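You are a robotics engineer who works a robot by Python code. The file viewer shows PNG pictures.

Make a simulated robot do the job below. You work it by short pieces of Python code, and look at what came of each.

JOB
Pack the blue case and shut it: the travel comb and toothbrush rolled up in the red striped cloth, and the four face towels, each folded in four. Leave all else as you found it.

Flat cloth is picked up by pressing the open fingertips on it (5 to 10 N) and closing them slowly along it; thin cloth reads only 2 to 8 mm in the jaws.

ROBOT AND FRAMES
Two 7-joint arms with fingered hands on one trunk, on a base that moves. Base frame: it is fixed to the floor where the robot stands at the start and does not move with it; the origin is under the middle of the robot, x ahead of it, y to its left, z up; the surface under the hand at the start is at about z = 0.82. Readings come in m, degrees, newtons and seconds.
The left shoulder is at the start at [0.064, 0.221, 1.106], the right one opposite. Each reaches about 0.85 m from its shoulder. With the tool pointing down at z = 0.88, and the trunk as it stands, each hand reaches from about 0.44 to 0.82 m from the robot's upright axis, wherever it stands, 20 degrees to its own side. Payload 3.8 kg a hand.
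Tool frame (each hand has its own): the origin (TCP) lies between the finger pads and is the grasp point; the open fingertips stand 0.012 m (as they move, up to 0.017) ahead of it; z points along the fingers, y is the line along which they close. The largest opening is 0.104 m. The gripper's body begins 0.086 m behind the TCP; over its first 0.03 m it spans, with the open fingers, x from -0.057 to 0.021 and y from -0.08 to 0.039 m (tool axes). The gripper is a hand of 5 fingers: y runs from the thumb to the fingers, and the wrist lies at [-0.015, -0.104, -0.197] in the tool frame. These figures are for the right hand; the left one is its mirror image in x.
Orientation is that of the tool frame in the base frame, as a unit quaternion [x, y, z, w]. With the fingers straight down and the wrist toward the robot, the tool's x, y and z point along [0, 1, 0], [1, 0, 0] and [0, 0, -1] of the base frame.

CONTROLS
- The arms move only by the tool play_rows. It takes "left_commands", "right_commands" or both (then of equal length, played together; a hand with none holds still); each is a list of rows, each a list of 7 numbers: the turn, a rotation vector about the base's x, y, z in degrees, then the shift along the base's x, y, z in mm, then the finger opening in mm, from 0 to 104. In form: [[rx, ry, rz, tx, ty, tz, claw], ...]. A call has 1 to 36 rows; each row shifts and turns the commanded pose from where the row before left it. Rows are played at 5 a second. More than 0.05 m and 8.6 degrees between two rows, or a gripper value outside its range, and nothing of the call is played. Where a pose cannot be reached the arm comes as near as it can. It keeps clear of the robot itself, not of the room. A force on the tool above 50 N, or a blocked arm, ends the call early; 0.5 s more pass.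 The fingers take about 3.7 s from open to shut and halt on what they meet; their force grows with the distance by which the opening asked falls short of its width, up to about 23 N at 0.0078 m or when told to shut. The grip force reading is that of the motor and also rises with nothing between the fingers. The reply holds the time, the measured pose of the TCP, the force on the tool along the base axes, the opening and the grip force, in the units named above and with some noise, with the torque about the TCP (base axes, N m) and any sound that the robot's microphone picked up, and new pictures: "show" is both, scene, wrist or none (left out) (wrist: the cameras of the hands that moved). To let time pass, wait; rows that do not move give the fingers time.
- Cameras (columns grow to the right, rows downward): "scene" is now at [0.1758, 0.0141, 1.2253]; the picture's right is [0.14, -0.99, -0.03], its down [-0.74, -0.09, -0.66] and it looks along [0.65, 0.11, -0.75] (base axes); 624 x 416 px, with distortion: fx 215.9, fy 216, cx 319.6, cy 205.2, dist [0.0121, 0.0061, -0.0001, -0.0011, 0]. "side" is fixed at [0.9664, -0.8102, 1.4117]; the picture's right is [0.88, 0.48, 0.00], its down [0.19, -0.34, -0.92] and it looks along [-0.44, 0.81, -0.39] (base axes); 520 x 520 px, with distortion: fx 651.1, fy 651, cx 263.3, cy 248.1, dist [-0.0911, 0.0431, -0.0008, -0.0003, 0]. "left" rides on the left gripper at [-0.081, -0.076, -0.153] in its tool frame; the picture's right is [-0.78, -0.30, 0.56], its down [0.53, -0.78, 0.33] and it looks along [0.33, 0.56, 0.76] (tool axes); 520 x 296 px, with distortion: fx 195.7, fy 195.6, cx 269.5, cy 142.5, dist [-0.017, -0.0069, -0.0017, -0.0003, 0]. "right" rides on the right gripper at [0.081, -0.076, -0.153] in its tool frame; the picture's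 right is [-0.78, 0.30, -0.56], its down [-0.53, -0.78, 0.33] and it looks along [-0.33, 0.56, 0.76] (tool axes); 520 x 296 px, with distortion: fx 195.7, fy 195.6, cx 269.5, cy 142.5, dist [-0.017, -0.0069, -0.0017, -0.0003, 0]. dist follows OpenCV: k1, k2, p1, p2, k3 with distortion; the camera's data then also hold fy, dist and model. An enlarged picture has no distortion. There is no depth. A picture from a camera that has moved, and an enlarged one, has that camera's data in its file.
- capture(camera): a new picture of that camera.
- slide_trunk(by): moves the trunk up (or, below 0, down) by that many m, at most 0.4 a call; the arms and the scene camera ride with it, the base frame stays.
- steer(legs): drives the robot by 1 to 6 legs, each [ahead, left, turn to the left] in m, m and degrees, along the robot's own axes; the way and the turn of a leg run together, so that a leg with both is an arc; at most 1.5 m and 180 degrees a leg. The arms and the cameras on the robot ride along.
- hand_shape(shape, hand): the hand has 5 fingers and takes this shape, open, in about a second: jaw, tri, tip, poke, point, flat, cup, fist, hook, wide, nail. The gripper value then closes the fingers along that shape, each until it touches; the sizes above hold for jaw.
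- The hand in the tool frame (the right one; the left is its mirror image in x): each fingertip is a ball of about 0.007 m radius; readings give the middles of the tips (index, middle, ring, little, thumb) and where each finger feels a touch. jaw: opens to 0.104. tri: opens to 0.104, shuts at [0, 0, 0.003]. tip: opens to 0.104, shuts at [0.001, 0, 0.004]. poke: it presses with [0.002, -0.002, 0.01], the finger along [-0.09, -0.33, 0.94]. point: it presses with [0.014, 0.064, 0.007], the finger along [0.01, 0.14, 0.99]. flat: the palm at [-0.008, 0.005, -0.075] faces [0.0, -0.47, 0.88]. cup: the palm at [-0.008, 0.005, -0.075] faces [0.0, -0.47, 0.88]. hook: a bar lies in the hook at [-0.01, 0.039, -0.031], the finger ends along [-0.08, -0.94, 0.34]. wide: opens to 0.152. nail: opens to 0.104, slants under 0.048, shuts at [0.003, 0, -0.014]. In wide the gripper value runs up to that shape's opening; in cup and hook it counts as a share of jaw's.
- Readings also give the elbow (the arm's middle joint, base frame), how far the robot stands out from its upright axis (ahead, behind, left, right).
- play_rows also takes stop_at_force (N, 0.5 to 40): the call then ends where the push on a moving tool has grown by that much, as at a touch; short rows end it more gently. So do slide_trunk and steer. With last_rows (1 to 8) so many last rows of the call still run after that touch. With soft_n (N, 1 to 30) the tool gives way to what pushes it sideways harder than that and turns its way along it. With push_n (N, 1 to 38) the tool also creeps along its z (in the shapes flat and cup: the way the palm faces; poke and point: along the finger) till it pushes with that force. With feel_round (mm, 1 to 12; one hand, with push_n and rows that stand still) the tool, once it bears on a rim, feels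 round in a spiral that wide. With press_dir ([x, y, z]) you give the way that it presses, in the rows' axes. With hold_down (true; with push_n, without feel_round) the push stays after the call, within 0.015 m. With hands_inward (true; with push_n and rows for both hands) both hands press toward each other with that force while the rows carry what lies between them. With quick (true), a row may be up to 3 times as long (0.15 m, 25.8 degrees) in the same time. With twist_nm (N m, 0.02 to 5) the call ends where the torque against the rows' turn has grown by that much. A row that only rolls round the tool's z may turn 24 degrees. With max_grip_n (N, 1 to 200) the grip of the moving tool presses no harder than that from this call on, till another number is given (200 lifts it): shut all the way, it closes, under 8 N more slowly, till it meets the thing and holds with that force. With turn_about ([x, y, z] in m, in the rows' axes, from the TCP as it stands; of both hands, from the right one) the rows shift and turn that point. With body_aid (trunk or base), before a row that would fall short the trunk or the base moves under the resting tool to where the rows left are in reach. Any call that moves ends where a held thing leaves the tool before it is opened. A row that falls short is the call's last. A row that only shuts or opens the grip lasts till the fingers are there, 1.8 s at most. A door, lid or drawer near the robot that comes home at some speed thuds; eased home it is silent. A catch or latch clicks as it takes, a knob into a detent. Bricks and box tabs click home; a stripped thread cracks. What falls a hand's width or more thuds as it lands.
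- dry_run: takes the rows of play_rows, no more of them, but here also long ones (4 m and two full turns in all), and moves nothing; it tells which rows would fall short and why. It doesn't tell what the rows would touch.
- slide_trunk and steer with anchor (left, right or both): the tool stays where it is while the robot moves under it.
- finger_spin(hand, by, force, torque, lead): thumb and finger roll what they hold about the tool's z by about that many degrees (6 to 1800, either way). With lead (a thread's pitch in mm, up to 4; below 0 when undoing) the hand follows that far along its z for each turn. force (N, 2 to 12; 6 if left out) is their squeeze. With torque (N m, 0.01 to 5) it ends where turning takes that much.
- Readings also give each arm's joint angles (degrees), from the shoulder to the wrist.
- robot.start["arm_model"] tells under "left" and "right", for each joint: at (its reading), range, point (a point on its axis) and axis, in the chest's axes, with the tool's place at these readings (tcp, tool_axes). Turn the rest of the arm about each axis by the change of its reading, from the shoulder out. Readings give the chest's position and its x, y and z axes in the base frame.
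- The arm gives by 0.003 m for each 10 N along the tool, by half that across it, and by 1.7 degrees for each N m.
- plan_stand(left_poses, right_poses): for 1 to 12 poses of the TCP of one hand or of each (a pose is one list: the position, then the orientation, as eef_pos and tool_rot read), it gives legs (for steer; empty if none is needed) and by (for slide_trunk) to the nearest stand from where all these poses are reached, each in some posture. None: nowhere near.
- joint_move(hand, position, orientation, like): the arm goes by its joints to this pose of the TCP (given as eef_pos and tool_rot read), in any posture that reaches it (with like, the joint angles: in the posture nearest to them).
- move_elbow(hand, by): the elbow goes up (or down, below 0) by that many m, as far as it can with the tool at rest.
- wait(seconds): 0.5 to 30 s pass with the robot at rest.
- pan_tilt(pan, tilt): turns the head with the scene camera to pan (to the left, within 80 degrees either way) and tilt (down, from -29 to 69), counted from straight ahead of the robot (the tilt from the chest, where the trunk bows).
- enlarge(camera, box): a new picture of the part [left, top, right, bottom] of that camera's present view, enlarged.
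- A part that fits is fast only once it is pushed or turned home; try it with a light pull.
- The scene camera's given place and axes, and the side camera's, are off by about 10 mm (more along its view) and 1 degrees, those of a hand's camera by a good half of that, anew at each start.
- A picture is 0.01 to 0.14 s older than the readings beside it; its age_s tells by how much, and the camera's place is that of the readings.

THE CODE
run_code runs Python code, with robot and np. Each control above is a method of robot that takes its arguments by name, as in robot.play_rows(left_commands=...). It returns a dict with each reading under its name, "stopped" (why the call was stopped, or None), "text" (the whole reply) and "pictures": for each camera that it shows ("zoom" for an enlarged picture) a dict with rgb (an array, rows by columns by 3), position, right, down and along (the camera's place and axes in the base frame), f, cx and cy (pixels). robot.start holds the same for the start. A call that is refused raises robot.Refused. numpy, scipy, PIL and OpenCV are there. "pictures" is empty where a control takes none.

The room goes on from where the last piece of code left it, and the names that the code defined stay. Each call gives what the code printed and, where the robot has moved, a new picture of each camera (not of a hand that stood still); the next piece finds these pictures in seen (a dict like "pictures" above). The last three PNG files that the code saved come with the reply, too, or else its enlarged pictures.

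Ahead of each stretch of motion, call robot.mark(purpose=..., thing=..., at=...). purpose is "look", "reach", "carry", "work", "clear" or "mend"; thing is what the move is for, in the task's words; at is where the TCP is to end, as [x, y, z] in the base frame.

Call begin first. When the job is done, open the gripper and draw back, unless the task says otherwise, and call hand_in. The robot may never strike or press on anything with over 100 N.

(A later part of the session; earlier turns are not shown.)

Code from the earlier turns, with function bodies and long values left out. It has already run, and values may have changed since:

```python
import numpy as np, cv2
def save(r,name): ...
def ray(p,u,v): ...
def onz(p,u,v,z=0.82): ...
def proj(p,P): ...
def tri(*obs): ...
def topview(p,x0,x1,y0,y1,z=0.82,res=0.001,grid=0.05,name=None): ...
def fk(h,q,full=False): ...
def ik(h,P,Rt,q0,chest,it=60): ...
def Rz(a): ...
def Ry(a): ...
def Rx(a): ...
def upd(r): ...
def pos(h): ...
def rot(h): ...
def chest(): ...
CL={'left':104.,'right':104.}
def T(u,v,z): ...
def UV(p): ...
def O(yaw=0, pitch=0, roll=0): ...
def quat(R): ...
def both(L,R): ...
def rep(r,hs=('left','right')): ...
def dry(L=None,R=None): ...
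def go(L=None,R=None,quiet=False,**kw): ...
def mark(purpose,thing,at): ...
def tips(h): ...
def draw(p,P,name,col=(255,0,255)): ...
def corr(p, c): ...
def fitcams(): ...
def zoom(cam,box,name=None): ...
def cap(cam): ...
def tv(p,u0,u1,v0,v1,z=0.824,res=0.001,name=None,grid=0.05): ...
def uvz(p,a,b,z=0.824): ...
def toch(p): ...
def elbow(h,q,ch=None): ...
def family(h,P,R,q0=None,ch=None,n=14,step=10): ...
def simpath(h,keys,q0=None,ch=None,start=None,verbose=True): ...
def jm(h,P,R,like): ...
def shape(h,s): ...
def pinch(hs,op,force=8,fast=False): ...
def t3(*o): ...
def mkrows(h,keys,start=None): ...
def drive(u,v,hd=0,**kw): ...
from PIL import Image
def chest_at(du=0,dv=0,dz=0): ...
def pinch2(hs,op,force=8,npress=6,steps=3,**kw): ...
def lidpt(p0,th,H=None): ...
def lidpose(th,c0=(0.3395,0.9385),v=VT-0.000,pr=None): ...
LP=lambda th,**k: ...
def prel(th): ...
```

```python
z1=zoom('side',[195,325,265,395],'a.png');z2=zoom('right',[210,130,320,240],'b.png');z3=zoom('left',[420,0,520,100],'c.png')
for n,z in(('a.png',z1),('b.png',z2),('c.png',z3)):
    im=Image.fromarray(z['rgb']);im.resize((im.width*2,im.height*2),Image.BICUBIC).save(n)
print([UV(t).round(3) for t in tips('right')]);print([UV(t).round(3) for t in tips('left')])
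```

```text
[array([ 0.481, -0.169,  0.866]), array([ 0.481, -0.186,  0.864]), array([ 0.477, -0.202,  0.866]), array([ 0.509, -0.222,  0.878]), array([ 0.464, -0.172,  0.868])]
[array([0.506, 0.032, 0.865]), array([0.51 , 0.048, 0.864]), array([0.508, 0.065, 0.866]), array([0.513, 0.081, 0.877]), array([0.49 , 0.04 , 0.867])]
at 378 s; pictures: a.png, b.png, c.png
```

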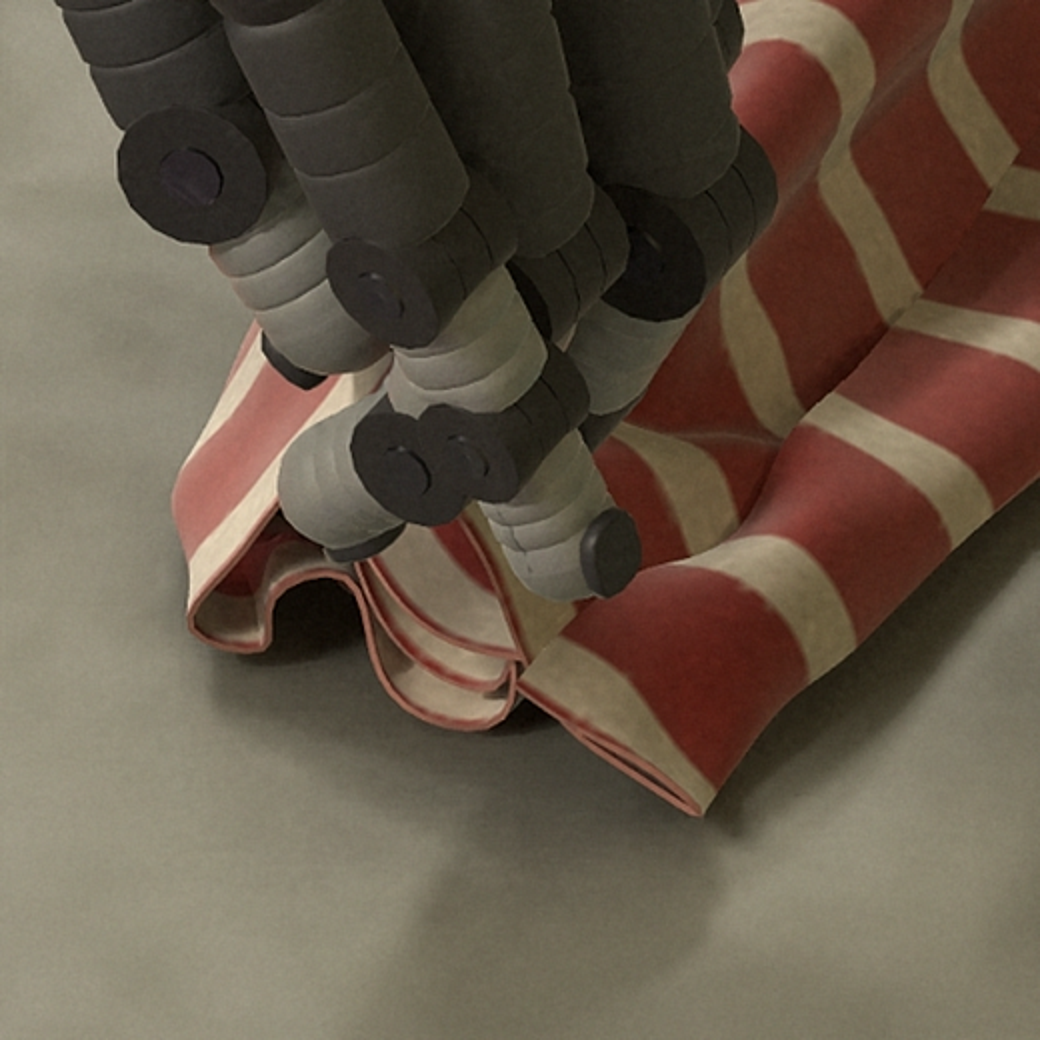

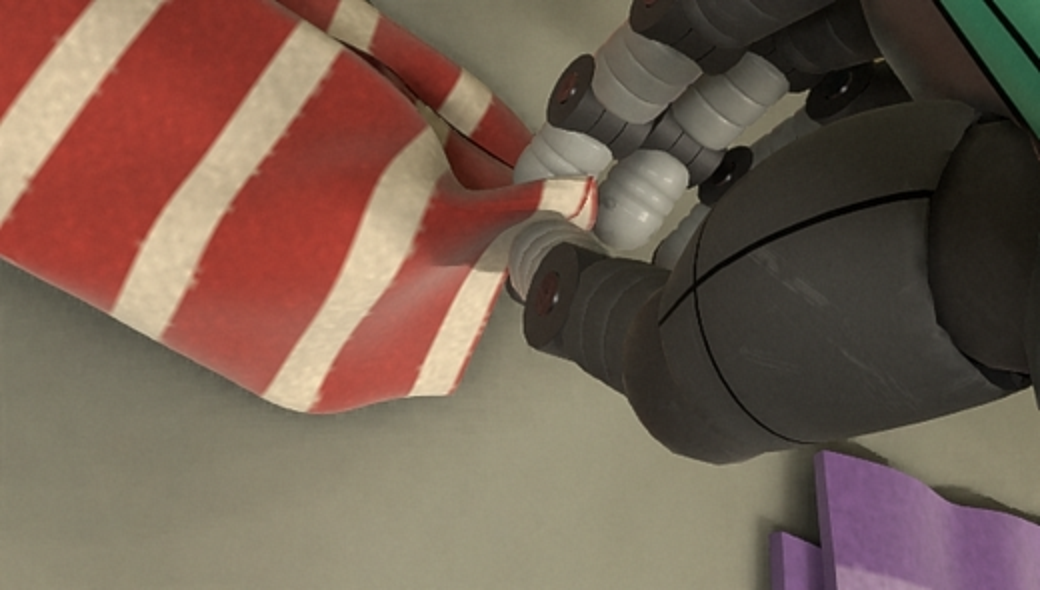

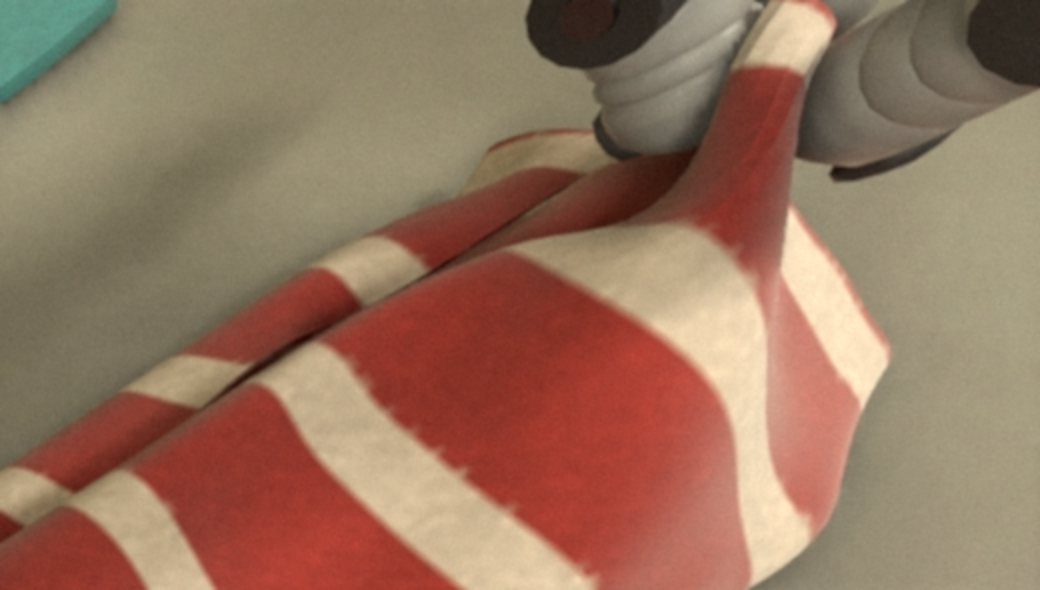

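```python
mark('mend','red striped cloth roll (regrip right end)',T(0.472,-0.156,0.833))
r=go([(4,T(0.499,0.038,0.837),None,None),(2,None,None,None)],[(4,T(0.471,-0.175,0.843),None,0),(2,None,None,66)])
z1=zoom('right',[130,70,350,260],'a.png');z2=zoom('scene',[265,180,375,253],'b.png');z3=zoom('side',[180,290,320,400],'c.png')
p=cap('right');tv(p,0.40,0.58,-0.22,-0.02,z=0.834,res=0.0003,grid=0.02,name='a.png')
```

```text
t 380.8 stopped: None
  left uvz [0.4984 0.0368 0.8376] ypr [-11.   -0.1  -5.1] F [-0.1, -0.3, 0.2] open 0.007 grip 6.9 q [24.4, 28.3, -36.9, 99.4, 22.5, -64.0, 29.6]
  right uvz [ 0.4713 -0.1747  0.8435] ypr [-5.  -0.6  4.8] F [0.5, -0.2, 0.2] open 0.064 grip 0.1 q [13.9, 19.4, -30.4, 107.7, 2.1, -74.6, 42.2]
   > left_mean force: [-0.09, -0.27, 0.05]
   > right_mean force: [0.32, -0.25, 0.24]
   > left joints allow a turn about the tool's z of: [130.0, -150.0]
   > right joints allow a turn about the tool's z of: [90.0, -210.0]
at 381 s; pictures: scene, right, left, side, b.png, c.png, a.png
```

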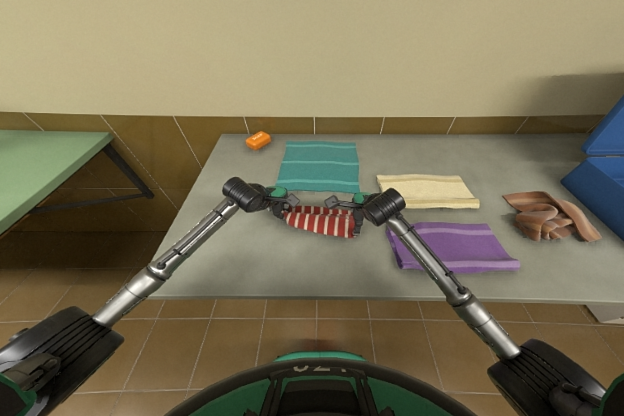

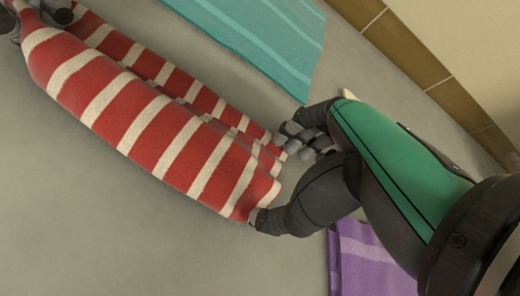

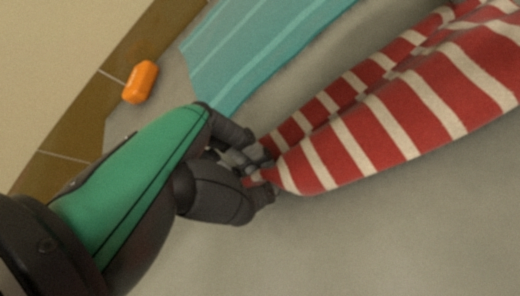

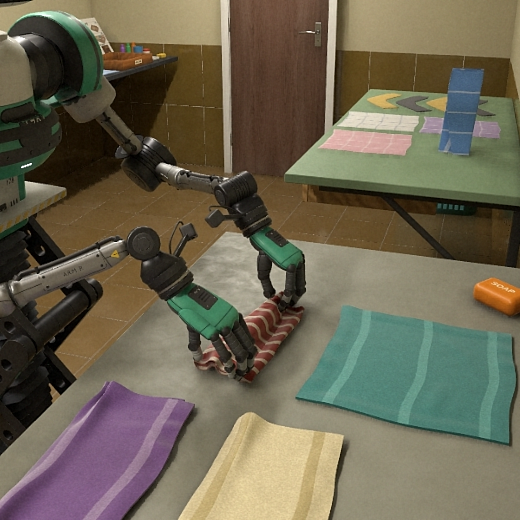

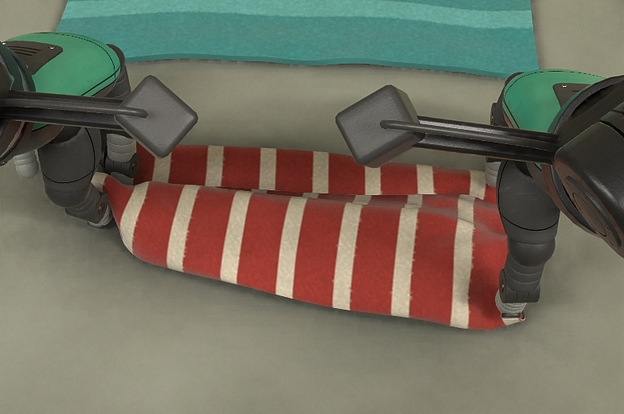

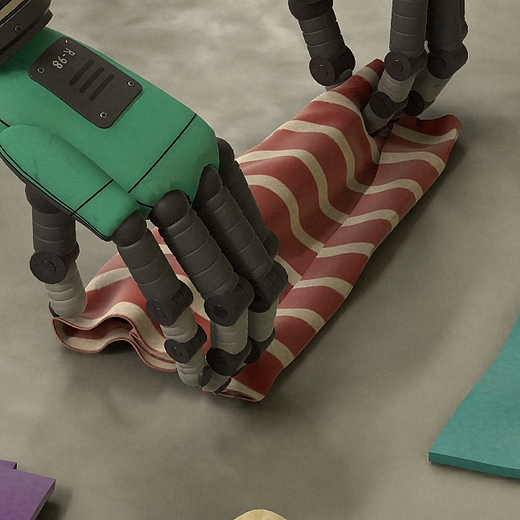

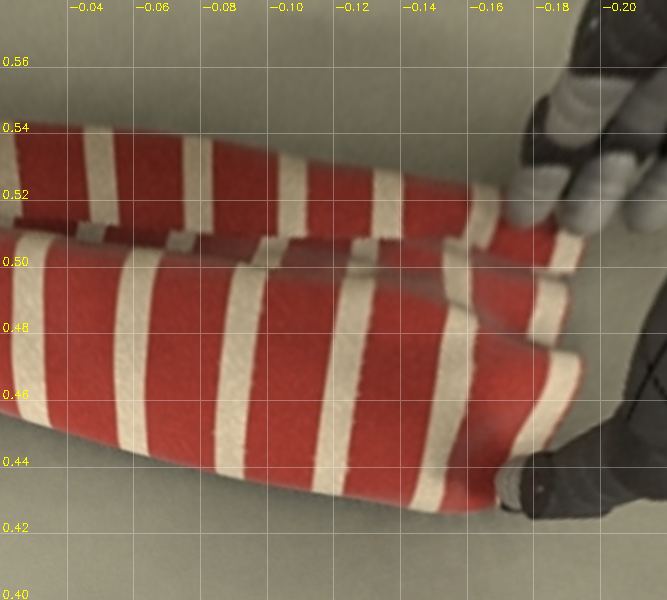

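```python
GR=np.array([0.459,-0.152]);RR=O(-8,-0.5,6)
k=[(2,T(0.464,-0.172,0.858),O(-6,-0.5,5),76),(2,T(*GR,0.856),RR,77),(3,T(*GR,0.840),None,77)]
t=dry(None,k)['text'];print(t[:200])
if t.startswith('every row'):
    r=go(None,k)
    z1=zoom('right',[170,90,350,260],'a.png');z3=zoom('side',[180,290,320,400],'c.png');z2=zoom('left',[400,0,520,100],'b.png')
    print([UV(t).round(3) for t in tips('right')])
```

```text
every row is in reach
right fingertips at the last pose, as now bent (base frame): [[0.519, -0.055, 0.836], [0.52, -0.072, 0.835], [0.521, -0.089, 0.837], [0.521, -0.105, 0.847], [0.438, -0.065, 0.836]]
every row is in reach
right fingertips at the last pose, as now bent (base frame): [[0.519, -0.055, 0.836], [0.52, -0.072, 0.835], [0.521, -0.089, 0.837], [0.521, -0.105, 0.847], [0.438, -0.065, 0.836
t 382.6 stopped: None
  right uvz [ 0.459  -0.1522  0.8391] ypr [-8.  -0.5  6.2] F [0.2, -0.2, 0.0] open 0.0758 grip 0.1 q [12.4, 16.3, -32.3, 108.3, -3.0, -76.0, 46.8]
   > right joints allow a turn about the tool's z of: [70.0, -220.0]
[array([ 0.504, -0.152,  0.836]), array([ 0.502, -0.17 ,  0.835]), array([ 0.5  , -0.186,  0.836]), array([ 0.495, -0.201,  0.848]), array([ 0.414, -0.145,  0.836])]
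at 383 s; pictures: scene, right, side, a.png, c.png, b.png
```

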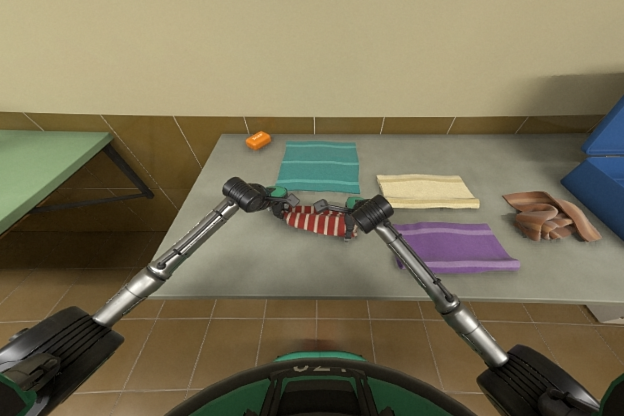

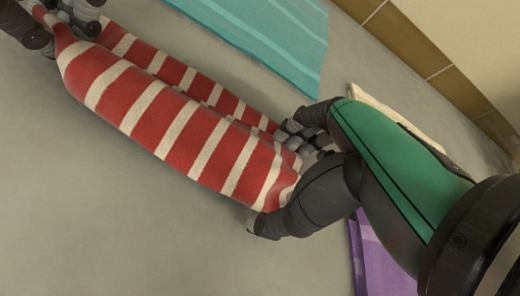

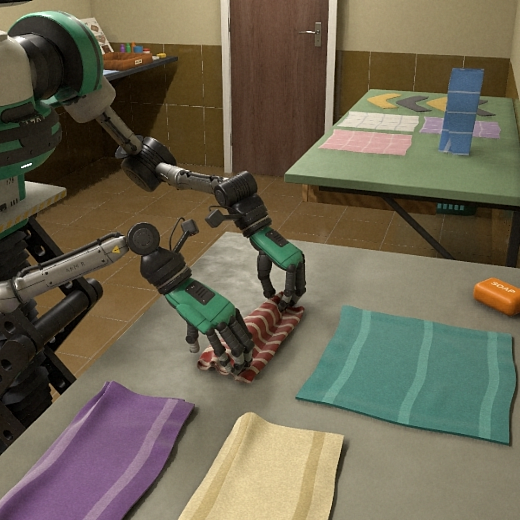

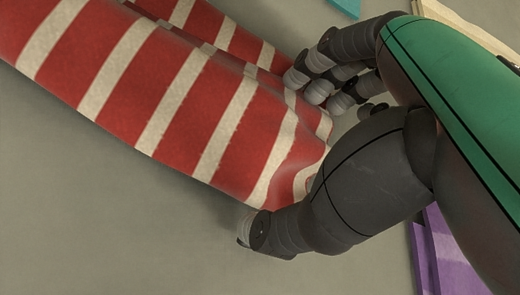

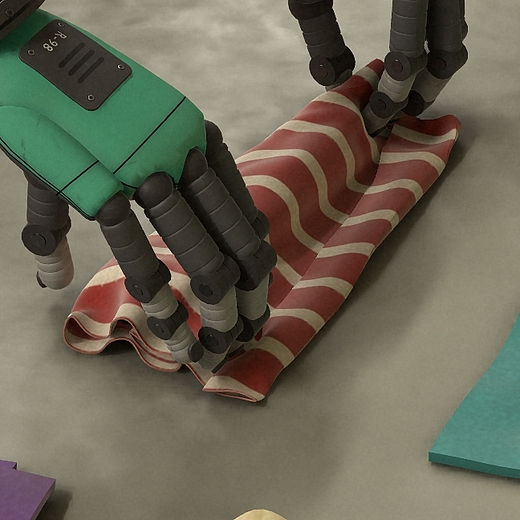

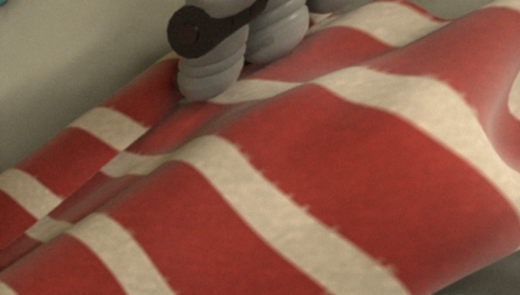

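```python
r=go(None,[(2,T(*GR,0.8335),None,77)],quiet=True)
r=go(None,[(2,None,None,77),(4,None,None,0),(3,None,None,0)],push_n=1.3,max_grip_n=4.5)
z1=zoom('right',[170,90,350,260],'a.png');z3=zoom('side',[195,325,275,395],'c.png');z2=zoom('left',[400,0,520,100],'b.png')
print([UV(t).round(3) for t in tips('right')])
```

```text
t 386.8 stopped: None
  right uvz [ 0.4591 -0.1521  0.8335] ypr [-8.  -0.5  6.2] F [0.4, -0.5, 2.3] open 0.0368 grip 4.5 q [12.1, 16.3, -32.4, 107.5, -3.3, -74.9, 47.0]
   > left_mean force: [-0.13, -0.36, 0.12]
   > right_mean force: [0.26, -0.35, 1.18]
   > right_touch: [-, -, -, -, [-0.0012, -0.0204, 0.0076]]
   > right joints allow a turn about the tool's z of: [70.0, -220.0]
[array([ 0.486, -0.149,  0.83 ]), array([ 0.483, -0.166,  0.829]), array([ 0.477, -0.182,  0.83 ]), array([ 0.476, -0.199,  0.84 ]), array([ 0.434, -0.149,  0.83 ])]
at 387 s; pictures: scene, right, side, a.png, c.png, b.png
```

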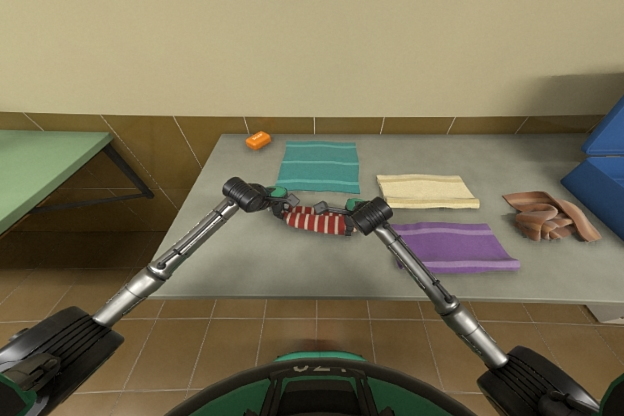

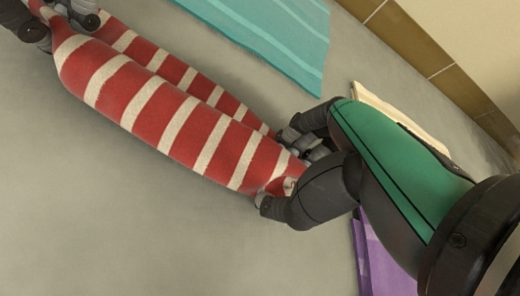

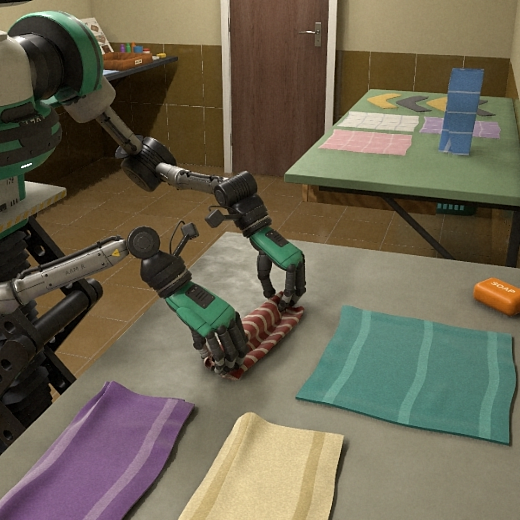

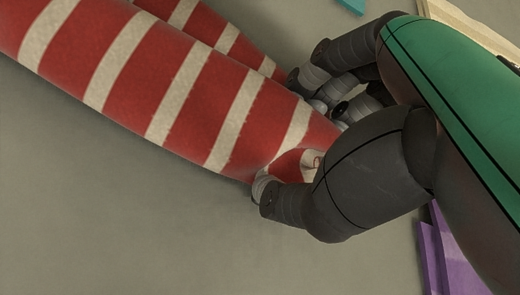

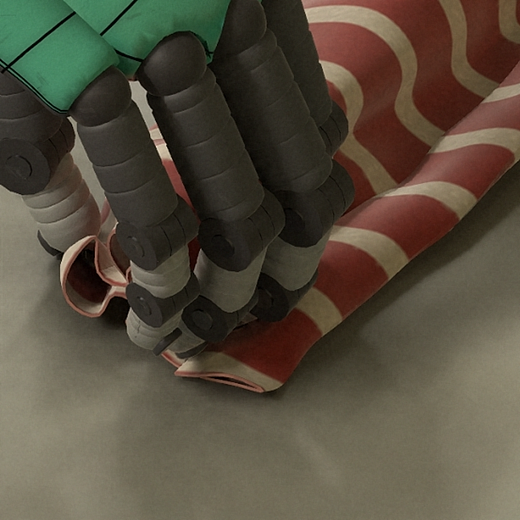

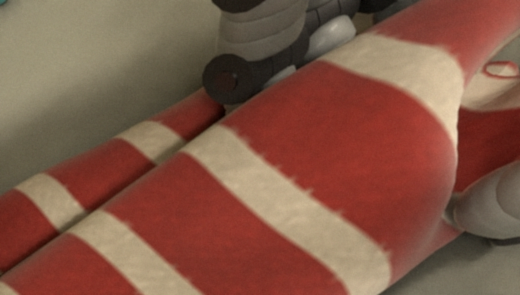

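```python
z1=zoom('right',[230,160,320,215],'a.png');z2=zoom('left',[440,10,520,90],'b.png');z3=zoom('scene',[322,205,372,240],'c.png')
for n,z in(('a.png',z1),('b.png',z2)):
    im=Image.fromarray(z['rgb']);im.resize((im.width*2,im.height*2),Image.BICUBIC).save(n)
Image.fromarray(z3['rgb']).save('c.png')
```

```text
at 387 s; pictures: a.png, b.png, c.png
```

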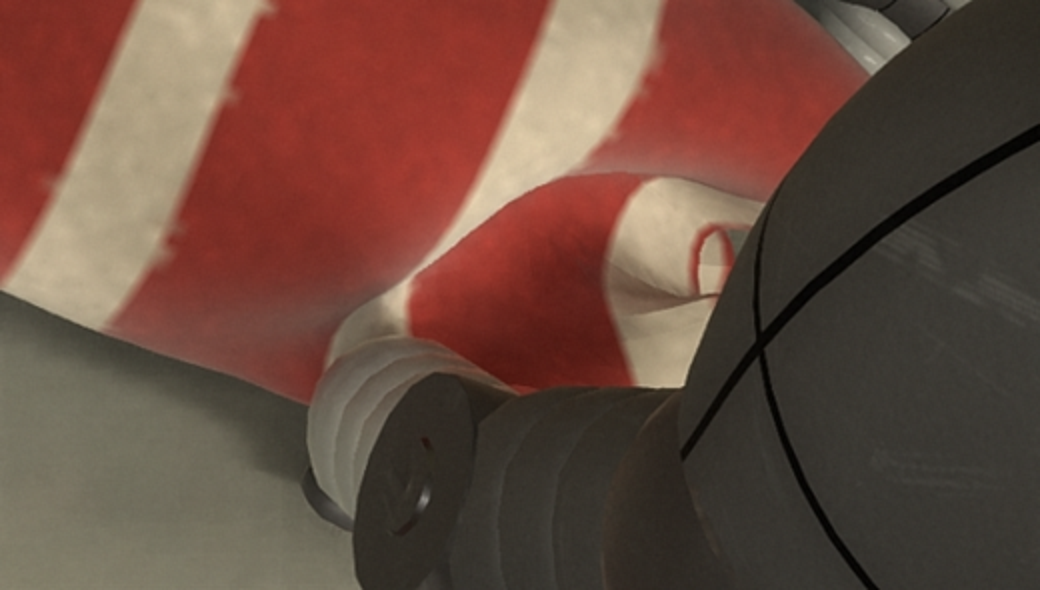

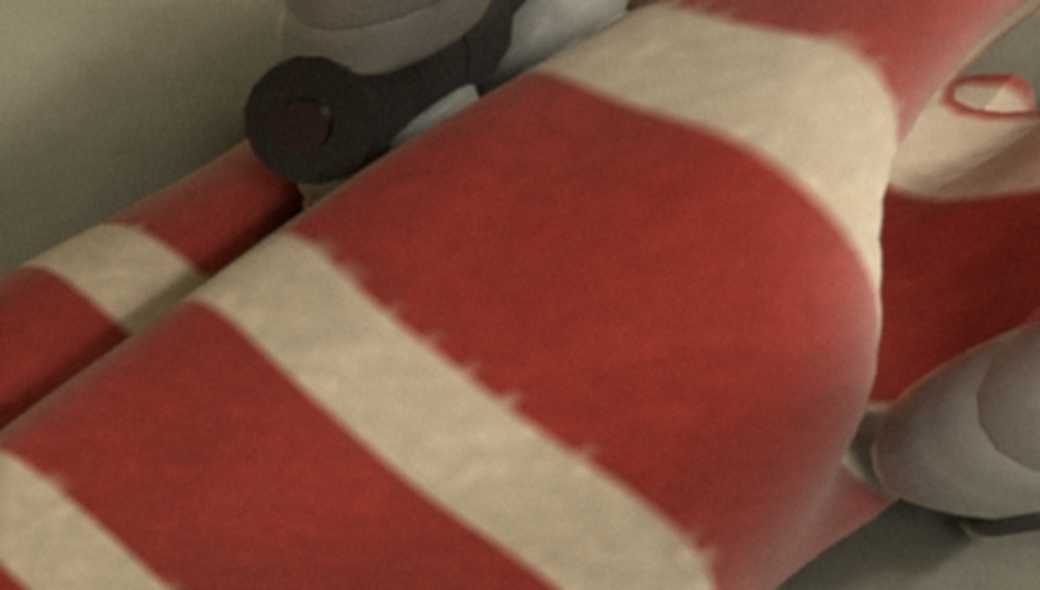

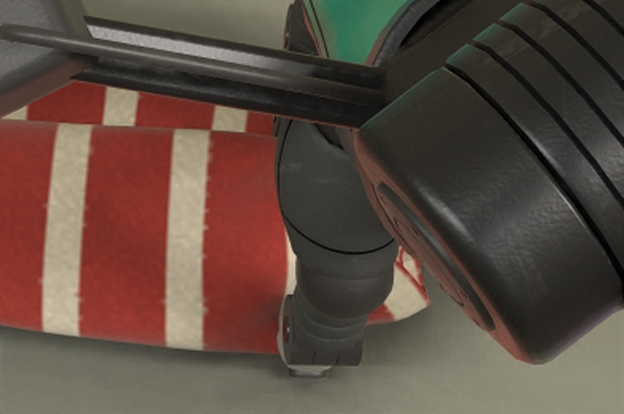

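```python
mark('carry','red striped cloth roll',T(0.58,-1.225,0.845))
r=go([(5,T(0.498,0.037,0.870),None,None)],[(5,T(0.460,-0.152,0.868),None,None)])
z1=zoom('right',[60,20,360,260],'a.png');z2=zoom('scene',[265,175,375,248],'b.png');z3=zoom('side',[195,315,275,395],'c.png')
im=Image.fromarray(z3['rgb']);im.resize((im.width*2,im.height*2),Image.BICUBIC).save('c.png')
print([UV(t).round(3) for t in tips('right')])
```

```text
t 388.3 stopped: stopped in row 5 (right hand): the held thing left the tool; the commanded pose is now the measured one
  left uvz [0.4985 0.0373 0.8692] ypr [-11.   -0.1  -4.9] F [0.0, -0.5, -0.4] open 0.007 grip 7.1 q [26.0, 28.9, -35.6, 103.1, 24.1, -68.8, 29.8]
  right uvz [ 0.4597 -0.1523  0.8684] ypr [-8.  -0.5  6.2] F [0.0, -0.2, -0.1] open 0.0214 grip 0.1 q [13.9, 15.9, -31.3, 111.6, -1.9, -80.6, 45.4]
   > left joints allow a turn about the tool's z of: [140.0, -100.0]
   > right joints allow a turn about the tool's z of: [70.0, -220.0]
   > stopped in row 5 (right hand): the held thing left the tool; the commanded pose is now the measured one
[array([ 0.477, -0.148,  0.865]), array([ 0.477, -0.166,  0.864]), array([ 0.469, -0.18 ,  0.866]), array([ 0.469, -0.198,  0.876]), array([ 0.443, -0.149,  0.866])]
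at 389 s; pictures: scene, right, left, side, a.png, b.png, c.png
```

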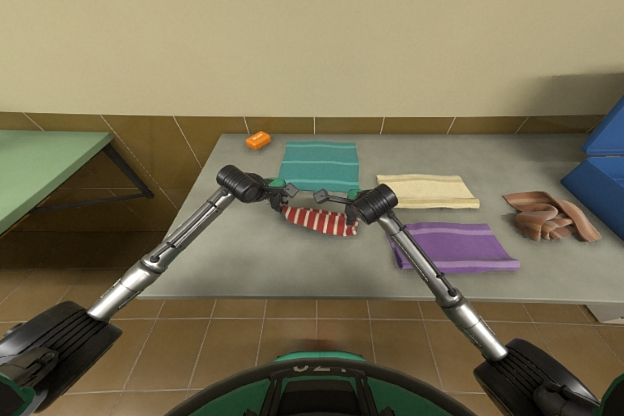

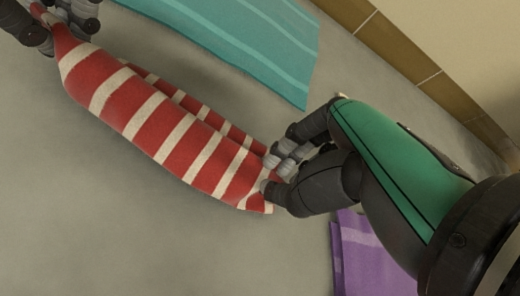

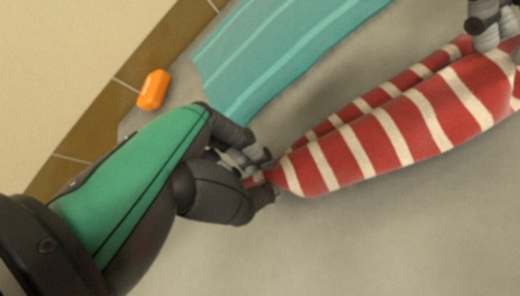

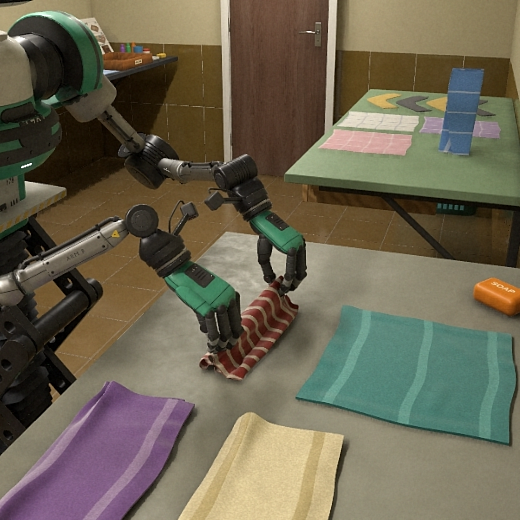

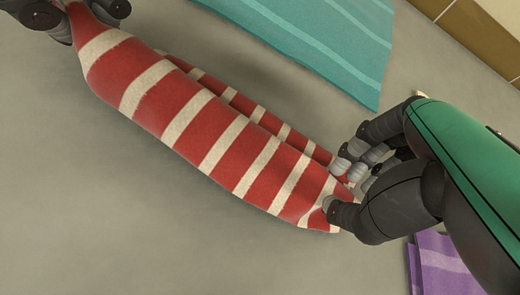

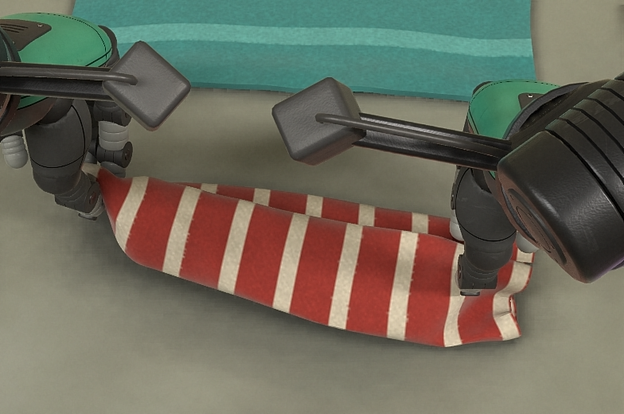

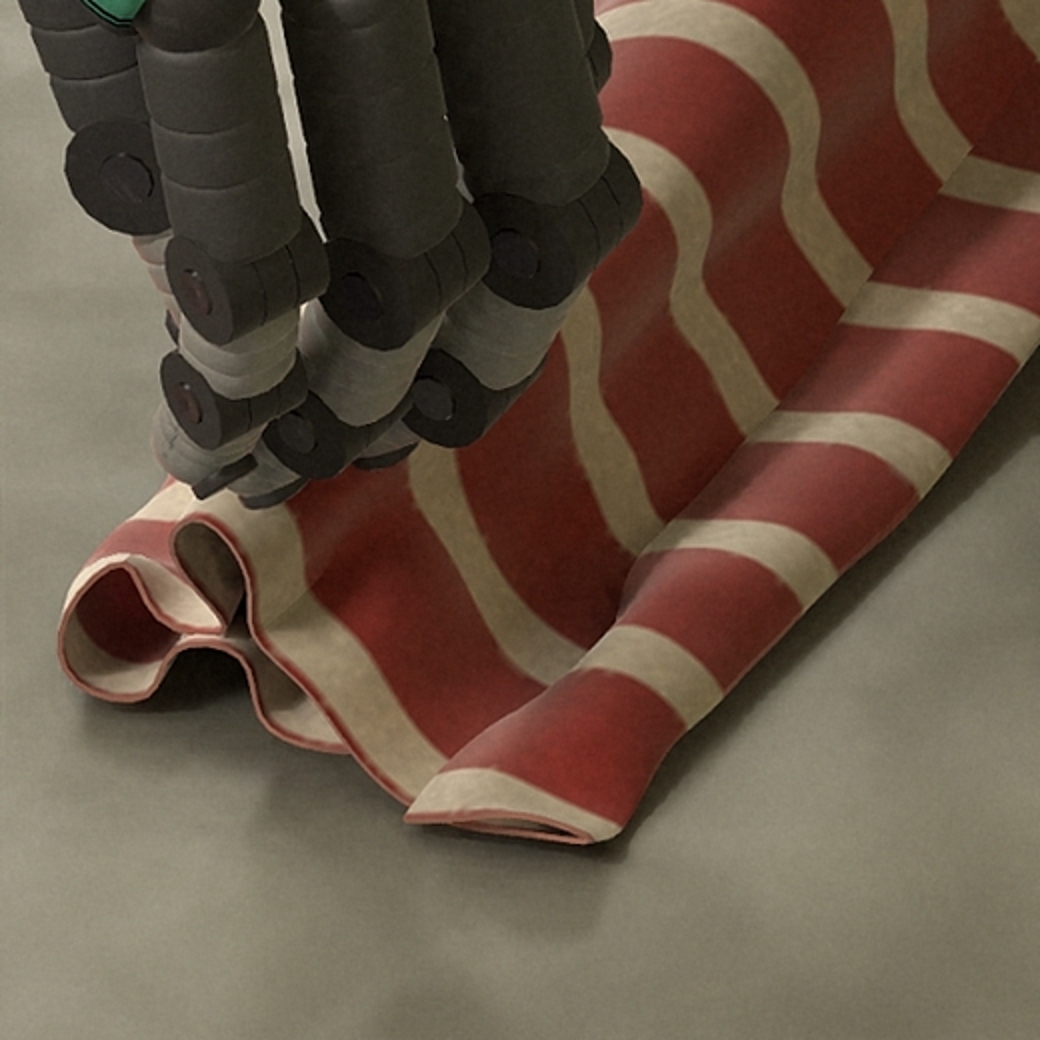

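```python
mark('mend','red striped cloth roll (cradle it from below)',T(0.466,-0.122,0.836))
RL=O(-11,-0.5,-17);RR=O(-9,-0.5,7)
CL['right']=22
kL=[(5,T(0.498,0.031,0.897),RL,None)]
kR=[(2,T(0.462,-0.146,0.880),None,50),(3,T(0.466,-0.124,0.882),RR,80)]
t=dry(kL,kR)['text'];print(t[:200])
if t.startswith('every row'):
    r=go(kL,kR)
    z1=zoom('right',[60,20,360,260],'a.png');z2=zoom('scene',[265,175,375,248],'b.png');z3=zoom('side',[180,260,340,400],'c.png')
    im=Image.fromarray(z3['rgb']);im.resize((im.width*2,im.height*2),Image.BICUBIC).save('c.png')
    Image.fromarray(z1['rgb']).resize((1040,590),Image.BICUBIC).save('a.png');Image.fromarray(z2['rgb']).save('b.png')
```

```text
every row is in reach
left fingertips at the last pose, as now bent (base frame): [[0.492, 0.117, 0.895], [0.493, 0.133, 0.891], [0.488, 0.15, 0.889], [0.489, 0.168, 0.896], [0.475, 0.123, 0.895]]
right fingertips at the last pose, as now bent (base frame): [[0.49, -0.028, 0.878], [0.493, -0.044, 0.877], [0.487, -0.061, 0.878], [0.49, -0.078, 0.889], [0.47, -0.034, 0.879]]
every row is in reach
left fingertips at the last pose, as now bent (base frame): [[0.492, 0.117, 0.895], [0.493, 0.133, 0.891], [0.488, 0.15, 0.889], [0.489, 0.168, 0.896], [0.475, 0.123, 0.895]]
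rig
t 390.2 stopped: None
  left uvz [0.4978 0.0313 0.8971] ypr [-11.   -0.5 -17.1] F [0.0, -0.5, -0.4] open 0.007 grip 7.4 q [24.3, 30.3, -29.2, 104.3, 36.9, -65.7, 28.1]
  right uvz [ 0.4658 -0.124   0.8824] ypr [-8.9 -0.4  6.7] F [0.2, -0.3, 0.3] open 0.0589 grip 0.0 q [17.1, 11.5, -33.5, 109.5, -4.4, -83.7, 46.9]
   > left joints allow a turn about the tool's z of: [150.0, -80.0]
   > right joints allow a turn about the tool's z of: [60.0, -230.0]
at 390 s; pictures: scene, right, left, side, c.png, a.png, b.png
```

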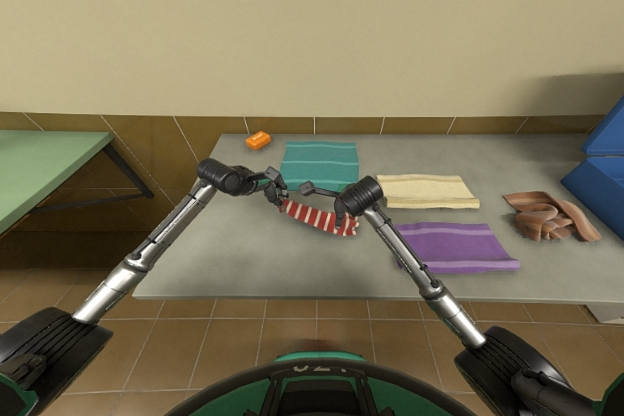

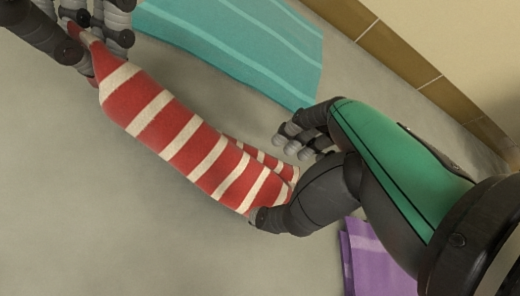

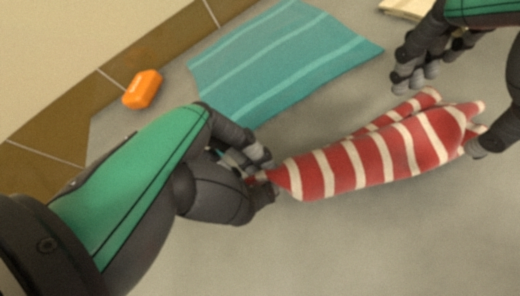

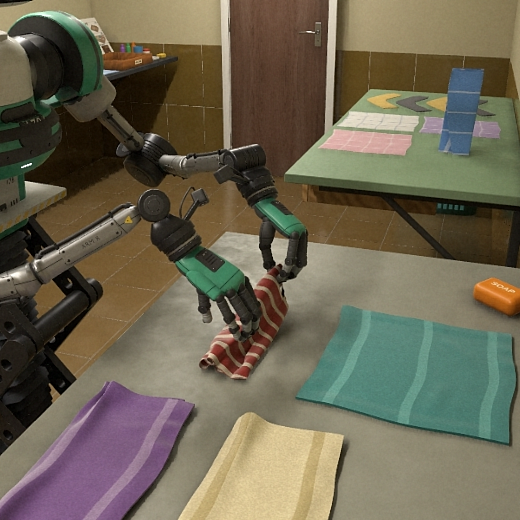

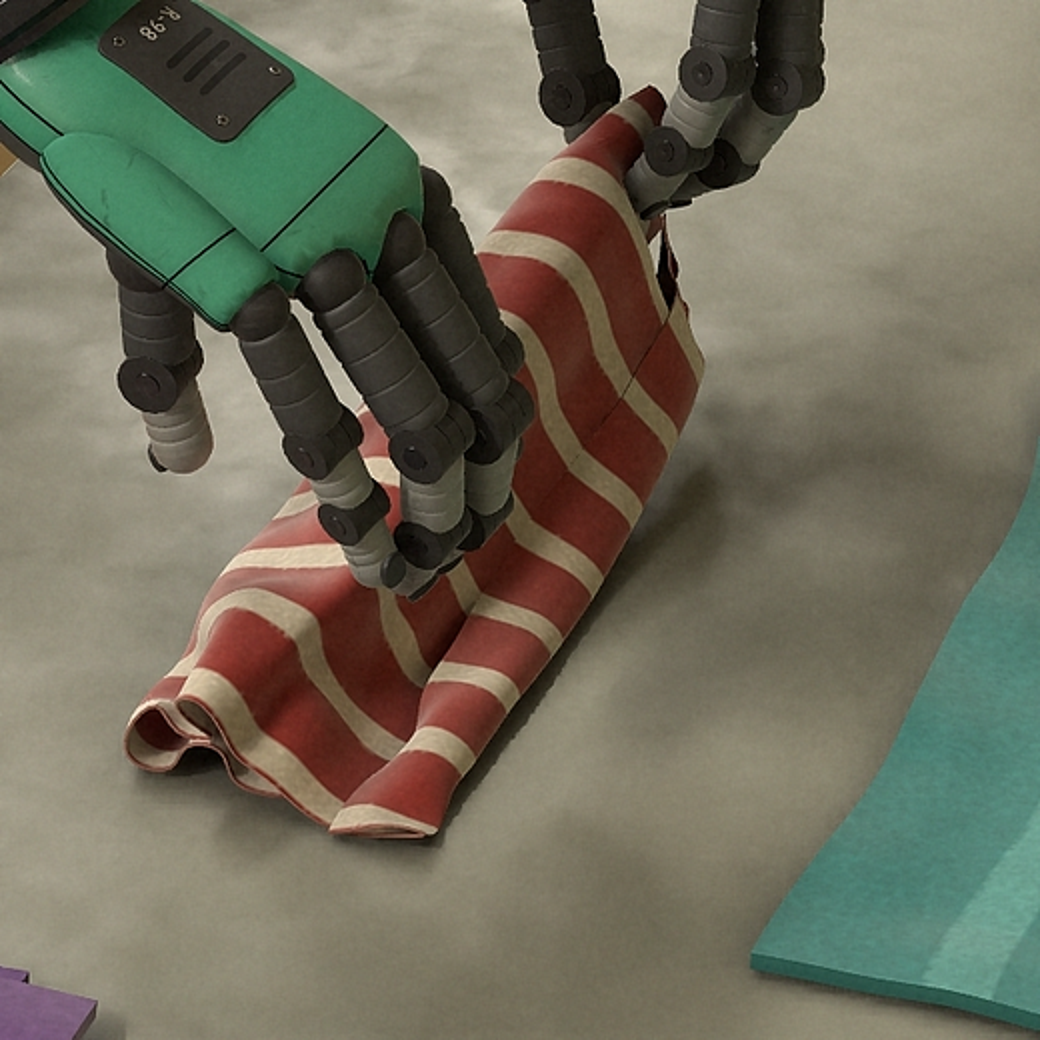

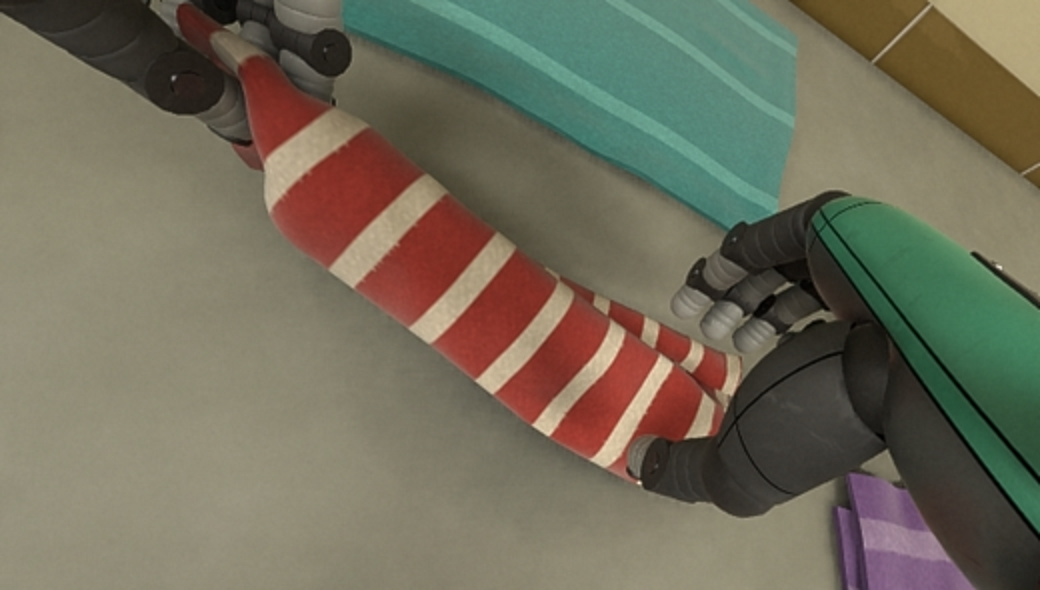

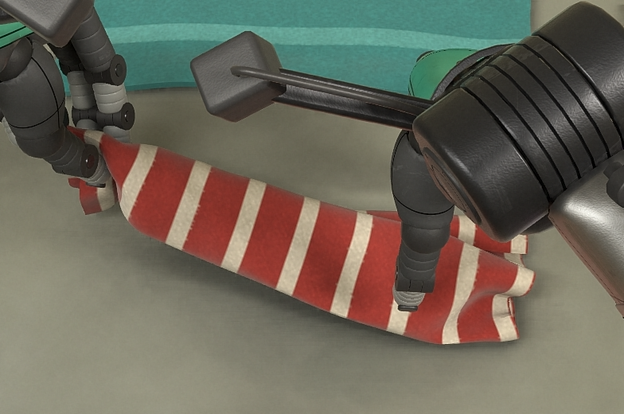

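```python
zl=zoom('left',[340,60,500,190],'a.png')
print('near s3',t3((z2,395,333),(z1,300,231.5)))
print('near s4',t3((z2,339,315),(z1,271,215)))
print('near s2',t3((z2,449,343),(z1,320,241)))
print('lipfold s3',t3((z3,512/2,700/2),(z1,655/2,320/2)))
print('lipfold s2',t3((z3,466/2,768/2),(z1,698/2,343/2)))
print('lipedge s3',[uvz(z3,432/2,668/2,z) for z in(0.826,0.832,0.838)])
p=cap('right');tv(p,0.40,0.58,-0.22,-0.02,z=0.838,res=0.0003,grid=0.02,name='b.png')
p=cap('left');tv(p,0.40,0.58,-0.22,-0.02,z=0.838,res=0.0003,grid=0.02,name='c.png')
```

```text
near s3 (array([ 0.4361, -0.1181,  0.8355]), [0.0008, 0.0008])
near s4 (array([ 0.4419, -0.0889,  0.8422]), [0.0002, 0.0002])
near s2 (array([ 0.4353, -0.1448,  0.8252]), [0.001, 0.001])
lipfold s3 (array([ 0.519 , -0.1331,  0.8293]), [0.0008, 0.0008])
lipfold s2 (array([ 0.5165, -0.1626,  0.8277]), [0.0012, 0.0012])
lipedge s3 [array([ 0.4941, -0.1198,  0.826 ]), array([ 0.4973, -0.1286,  0.832 ]), array([ 0.5004, -0.1374,  0.838 ])]
at 390 s; pictures: a.png, b.png, c.png
```

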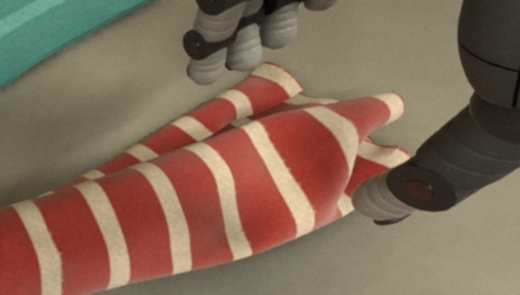

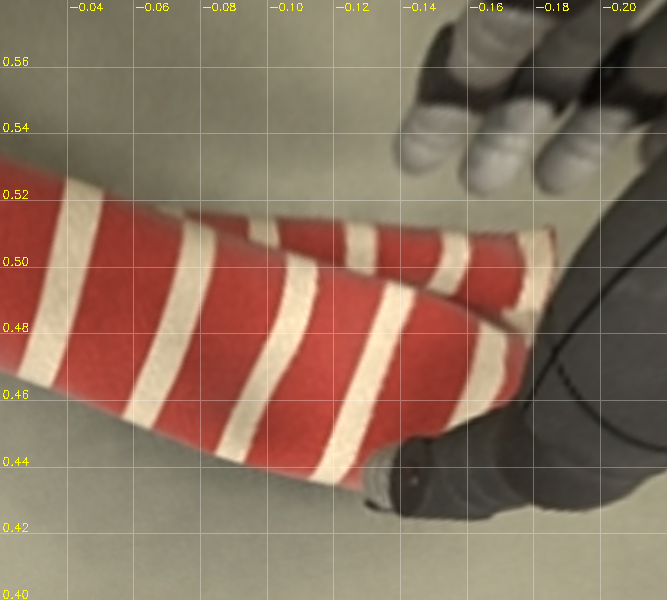

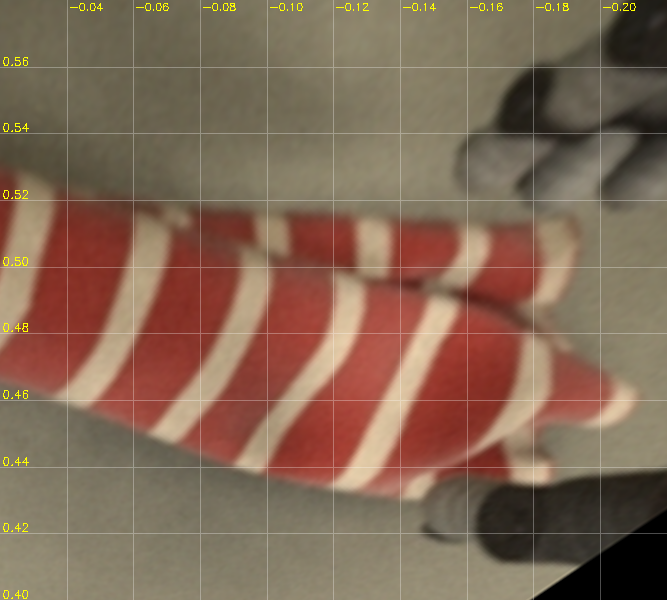

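```python
GR=np.array([0.466,-0.105]);RR=O(-11,-0.5,7)
CL['right']=62
k=[(2,T(*GR,0.872),RR,66),(4,T(*GR,0.8345),None,66)]
t=dry(None,k)['text'];print(t[:100])
if t.startswith('every row'):
    r=go(None,k)
    r=go(None,[(1,None,None,66),(3,None,None,0),(3,None,None,0)],push_n=1.3,max_grip_n=4.5)
    z1=zoom('right',[130,60,350,250],'a.png');z3=zoom('side',[185,280,305,400],'c.png');z2=zoom('left',[330,70,490,200],'b.png')
    print([UV(t).round(3) for t in tips('right')])
```

```text
every row is in reach
right fingertips at the last pose, as now bent (base frame): [[0.523, -0.009, 0.83], [0.523, -0.026, 0.829], [0.523, -0.044, 0.83], [0.52, -0.059, 0.842], [0.432, -0.015, 0.83]]
every row is in reach
right fingertips at the last pose, as now bent (base frame): [[0.523, -0.009, 
t 392.1 stopped: None
  right uvz [ 0.4662 -0.1046  0.8343] ypr [-11.3  -0.7   7.2] F [0.3, -0.5, 1.2] open 0.0666 grip 0.0 q [18.4, 13.1, -40.7, 102.2, -6.8, -77.6, 57.3]
   > right joints allow a turn about the tool's z of: [60.0, -220.0]
t 395.2 stopped: None
  right uvz [ 0.466  -0.1044  0.8337] ypr [-11.3  -0.9   7.2] F [0.3, -0.1, 1.6] open 0.0314 grip 4.6 q [18.4, 13.1, -40.7, 102.1, -6.8, -77.4, 57.2]
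   > left_mean force: [0.19, -0.41, -0.24]
   > right_mean force: [0.2, -0.27, 1.15]
   > right joints allow a turn about the tool's z of: [60.0, -220.0]
[array([ 0.489, -0.102,  0.831]), array([ 0.485, -0.119,  0.83 ]), array([ 0.482, -0.136,  0.83 ]), array([ 0.478, -0.152,  0.84 ]), array([ 0.446, -0.1  ,  0.831])]
at 396 s; pictures: scene, right, side, a.png, c.png, b.png
```

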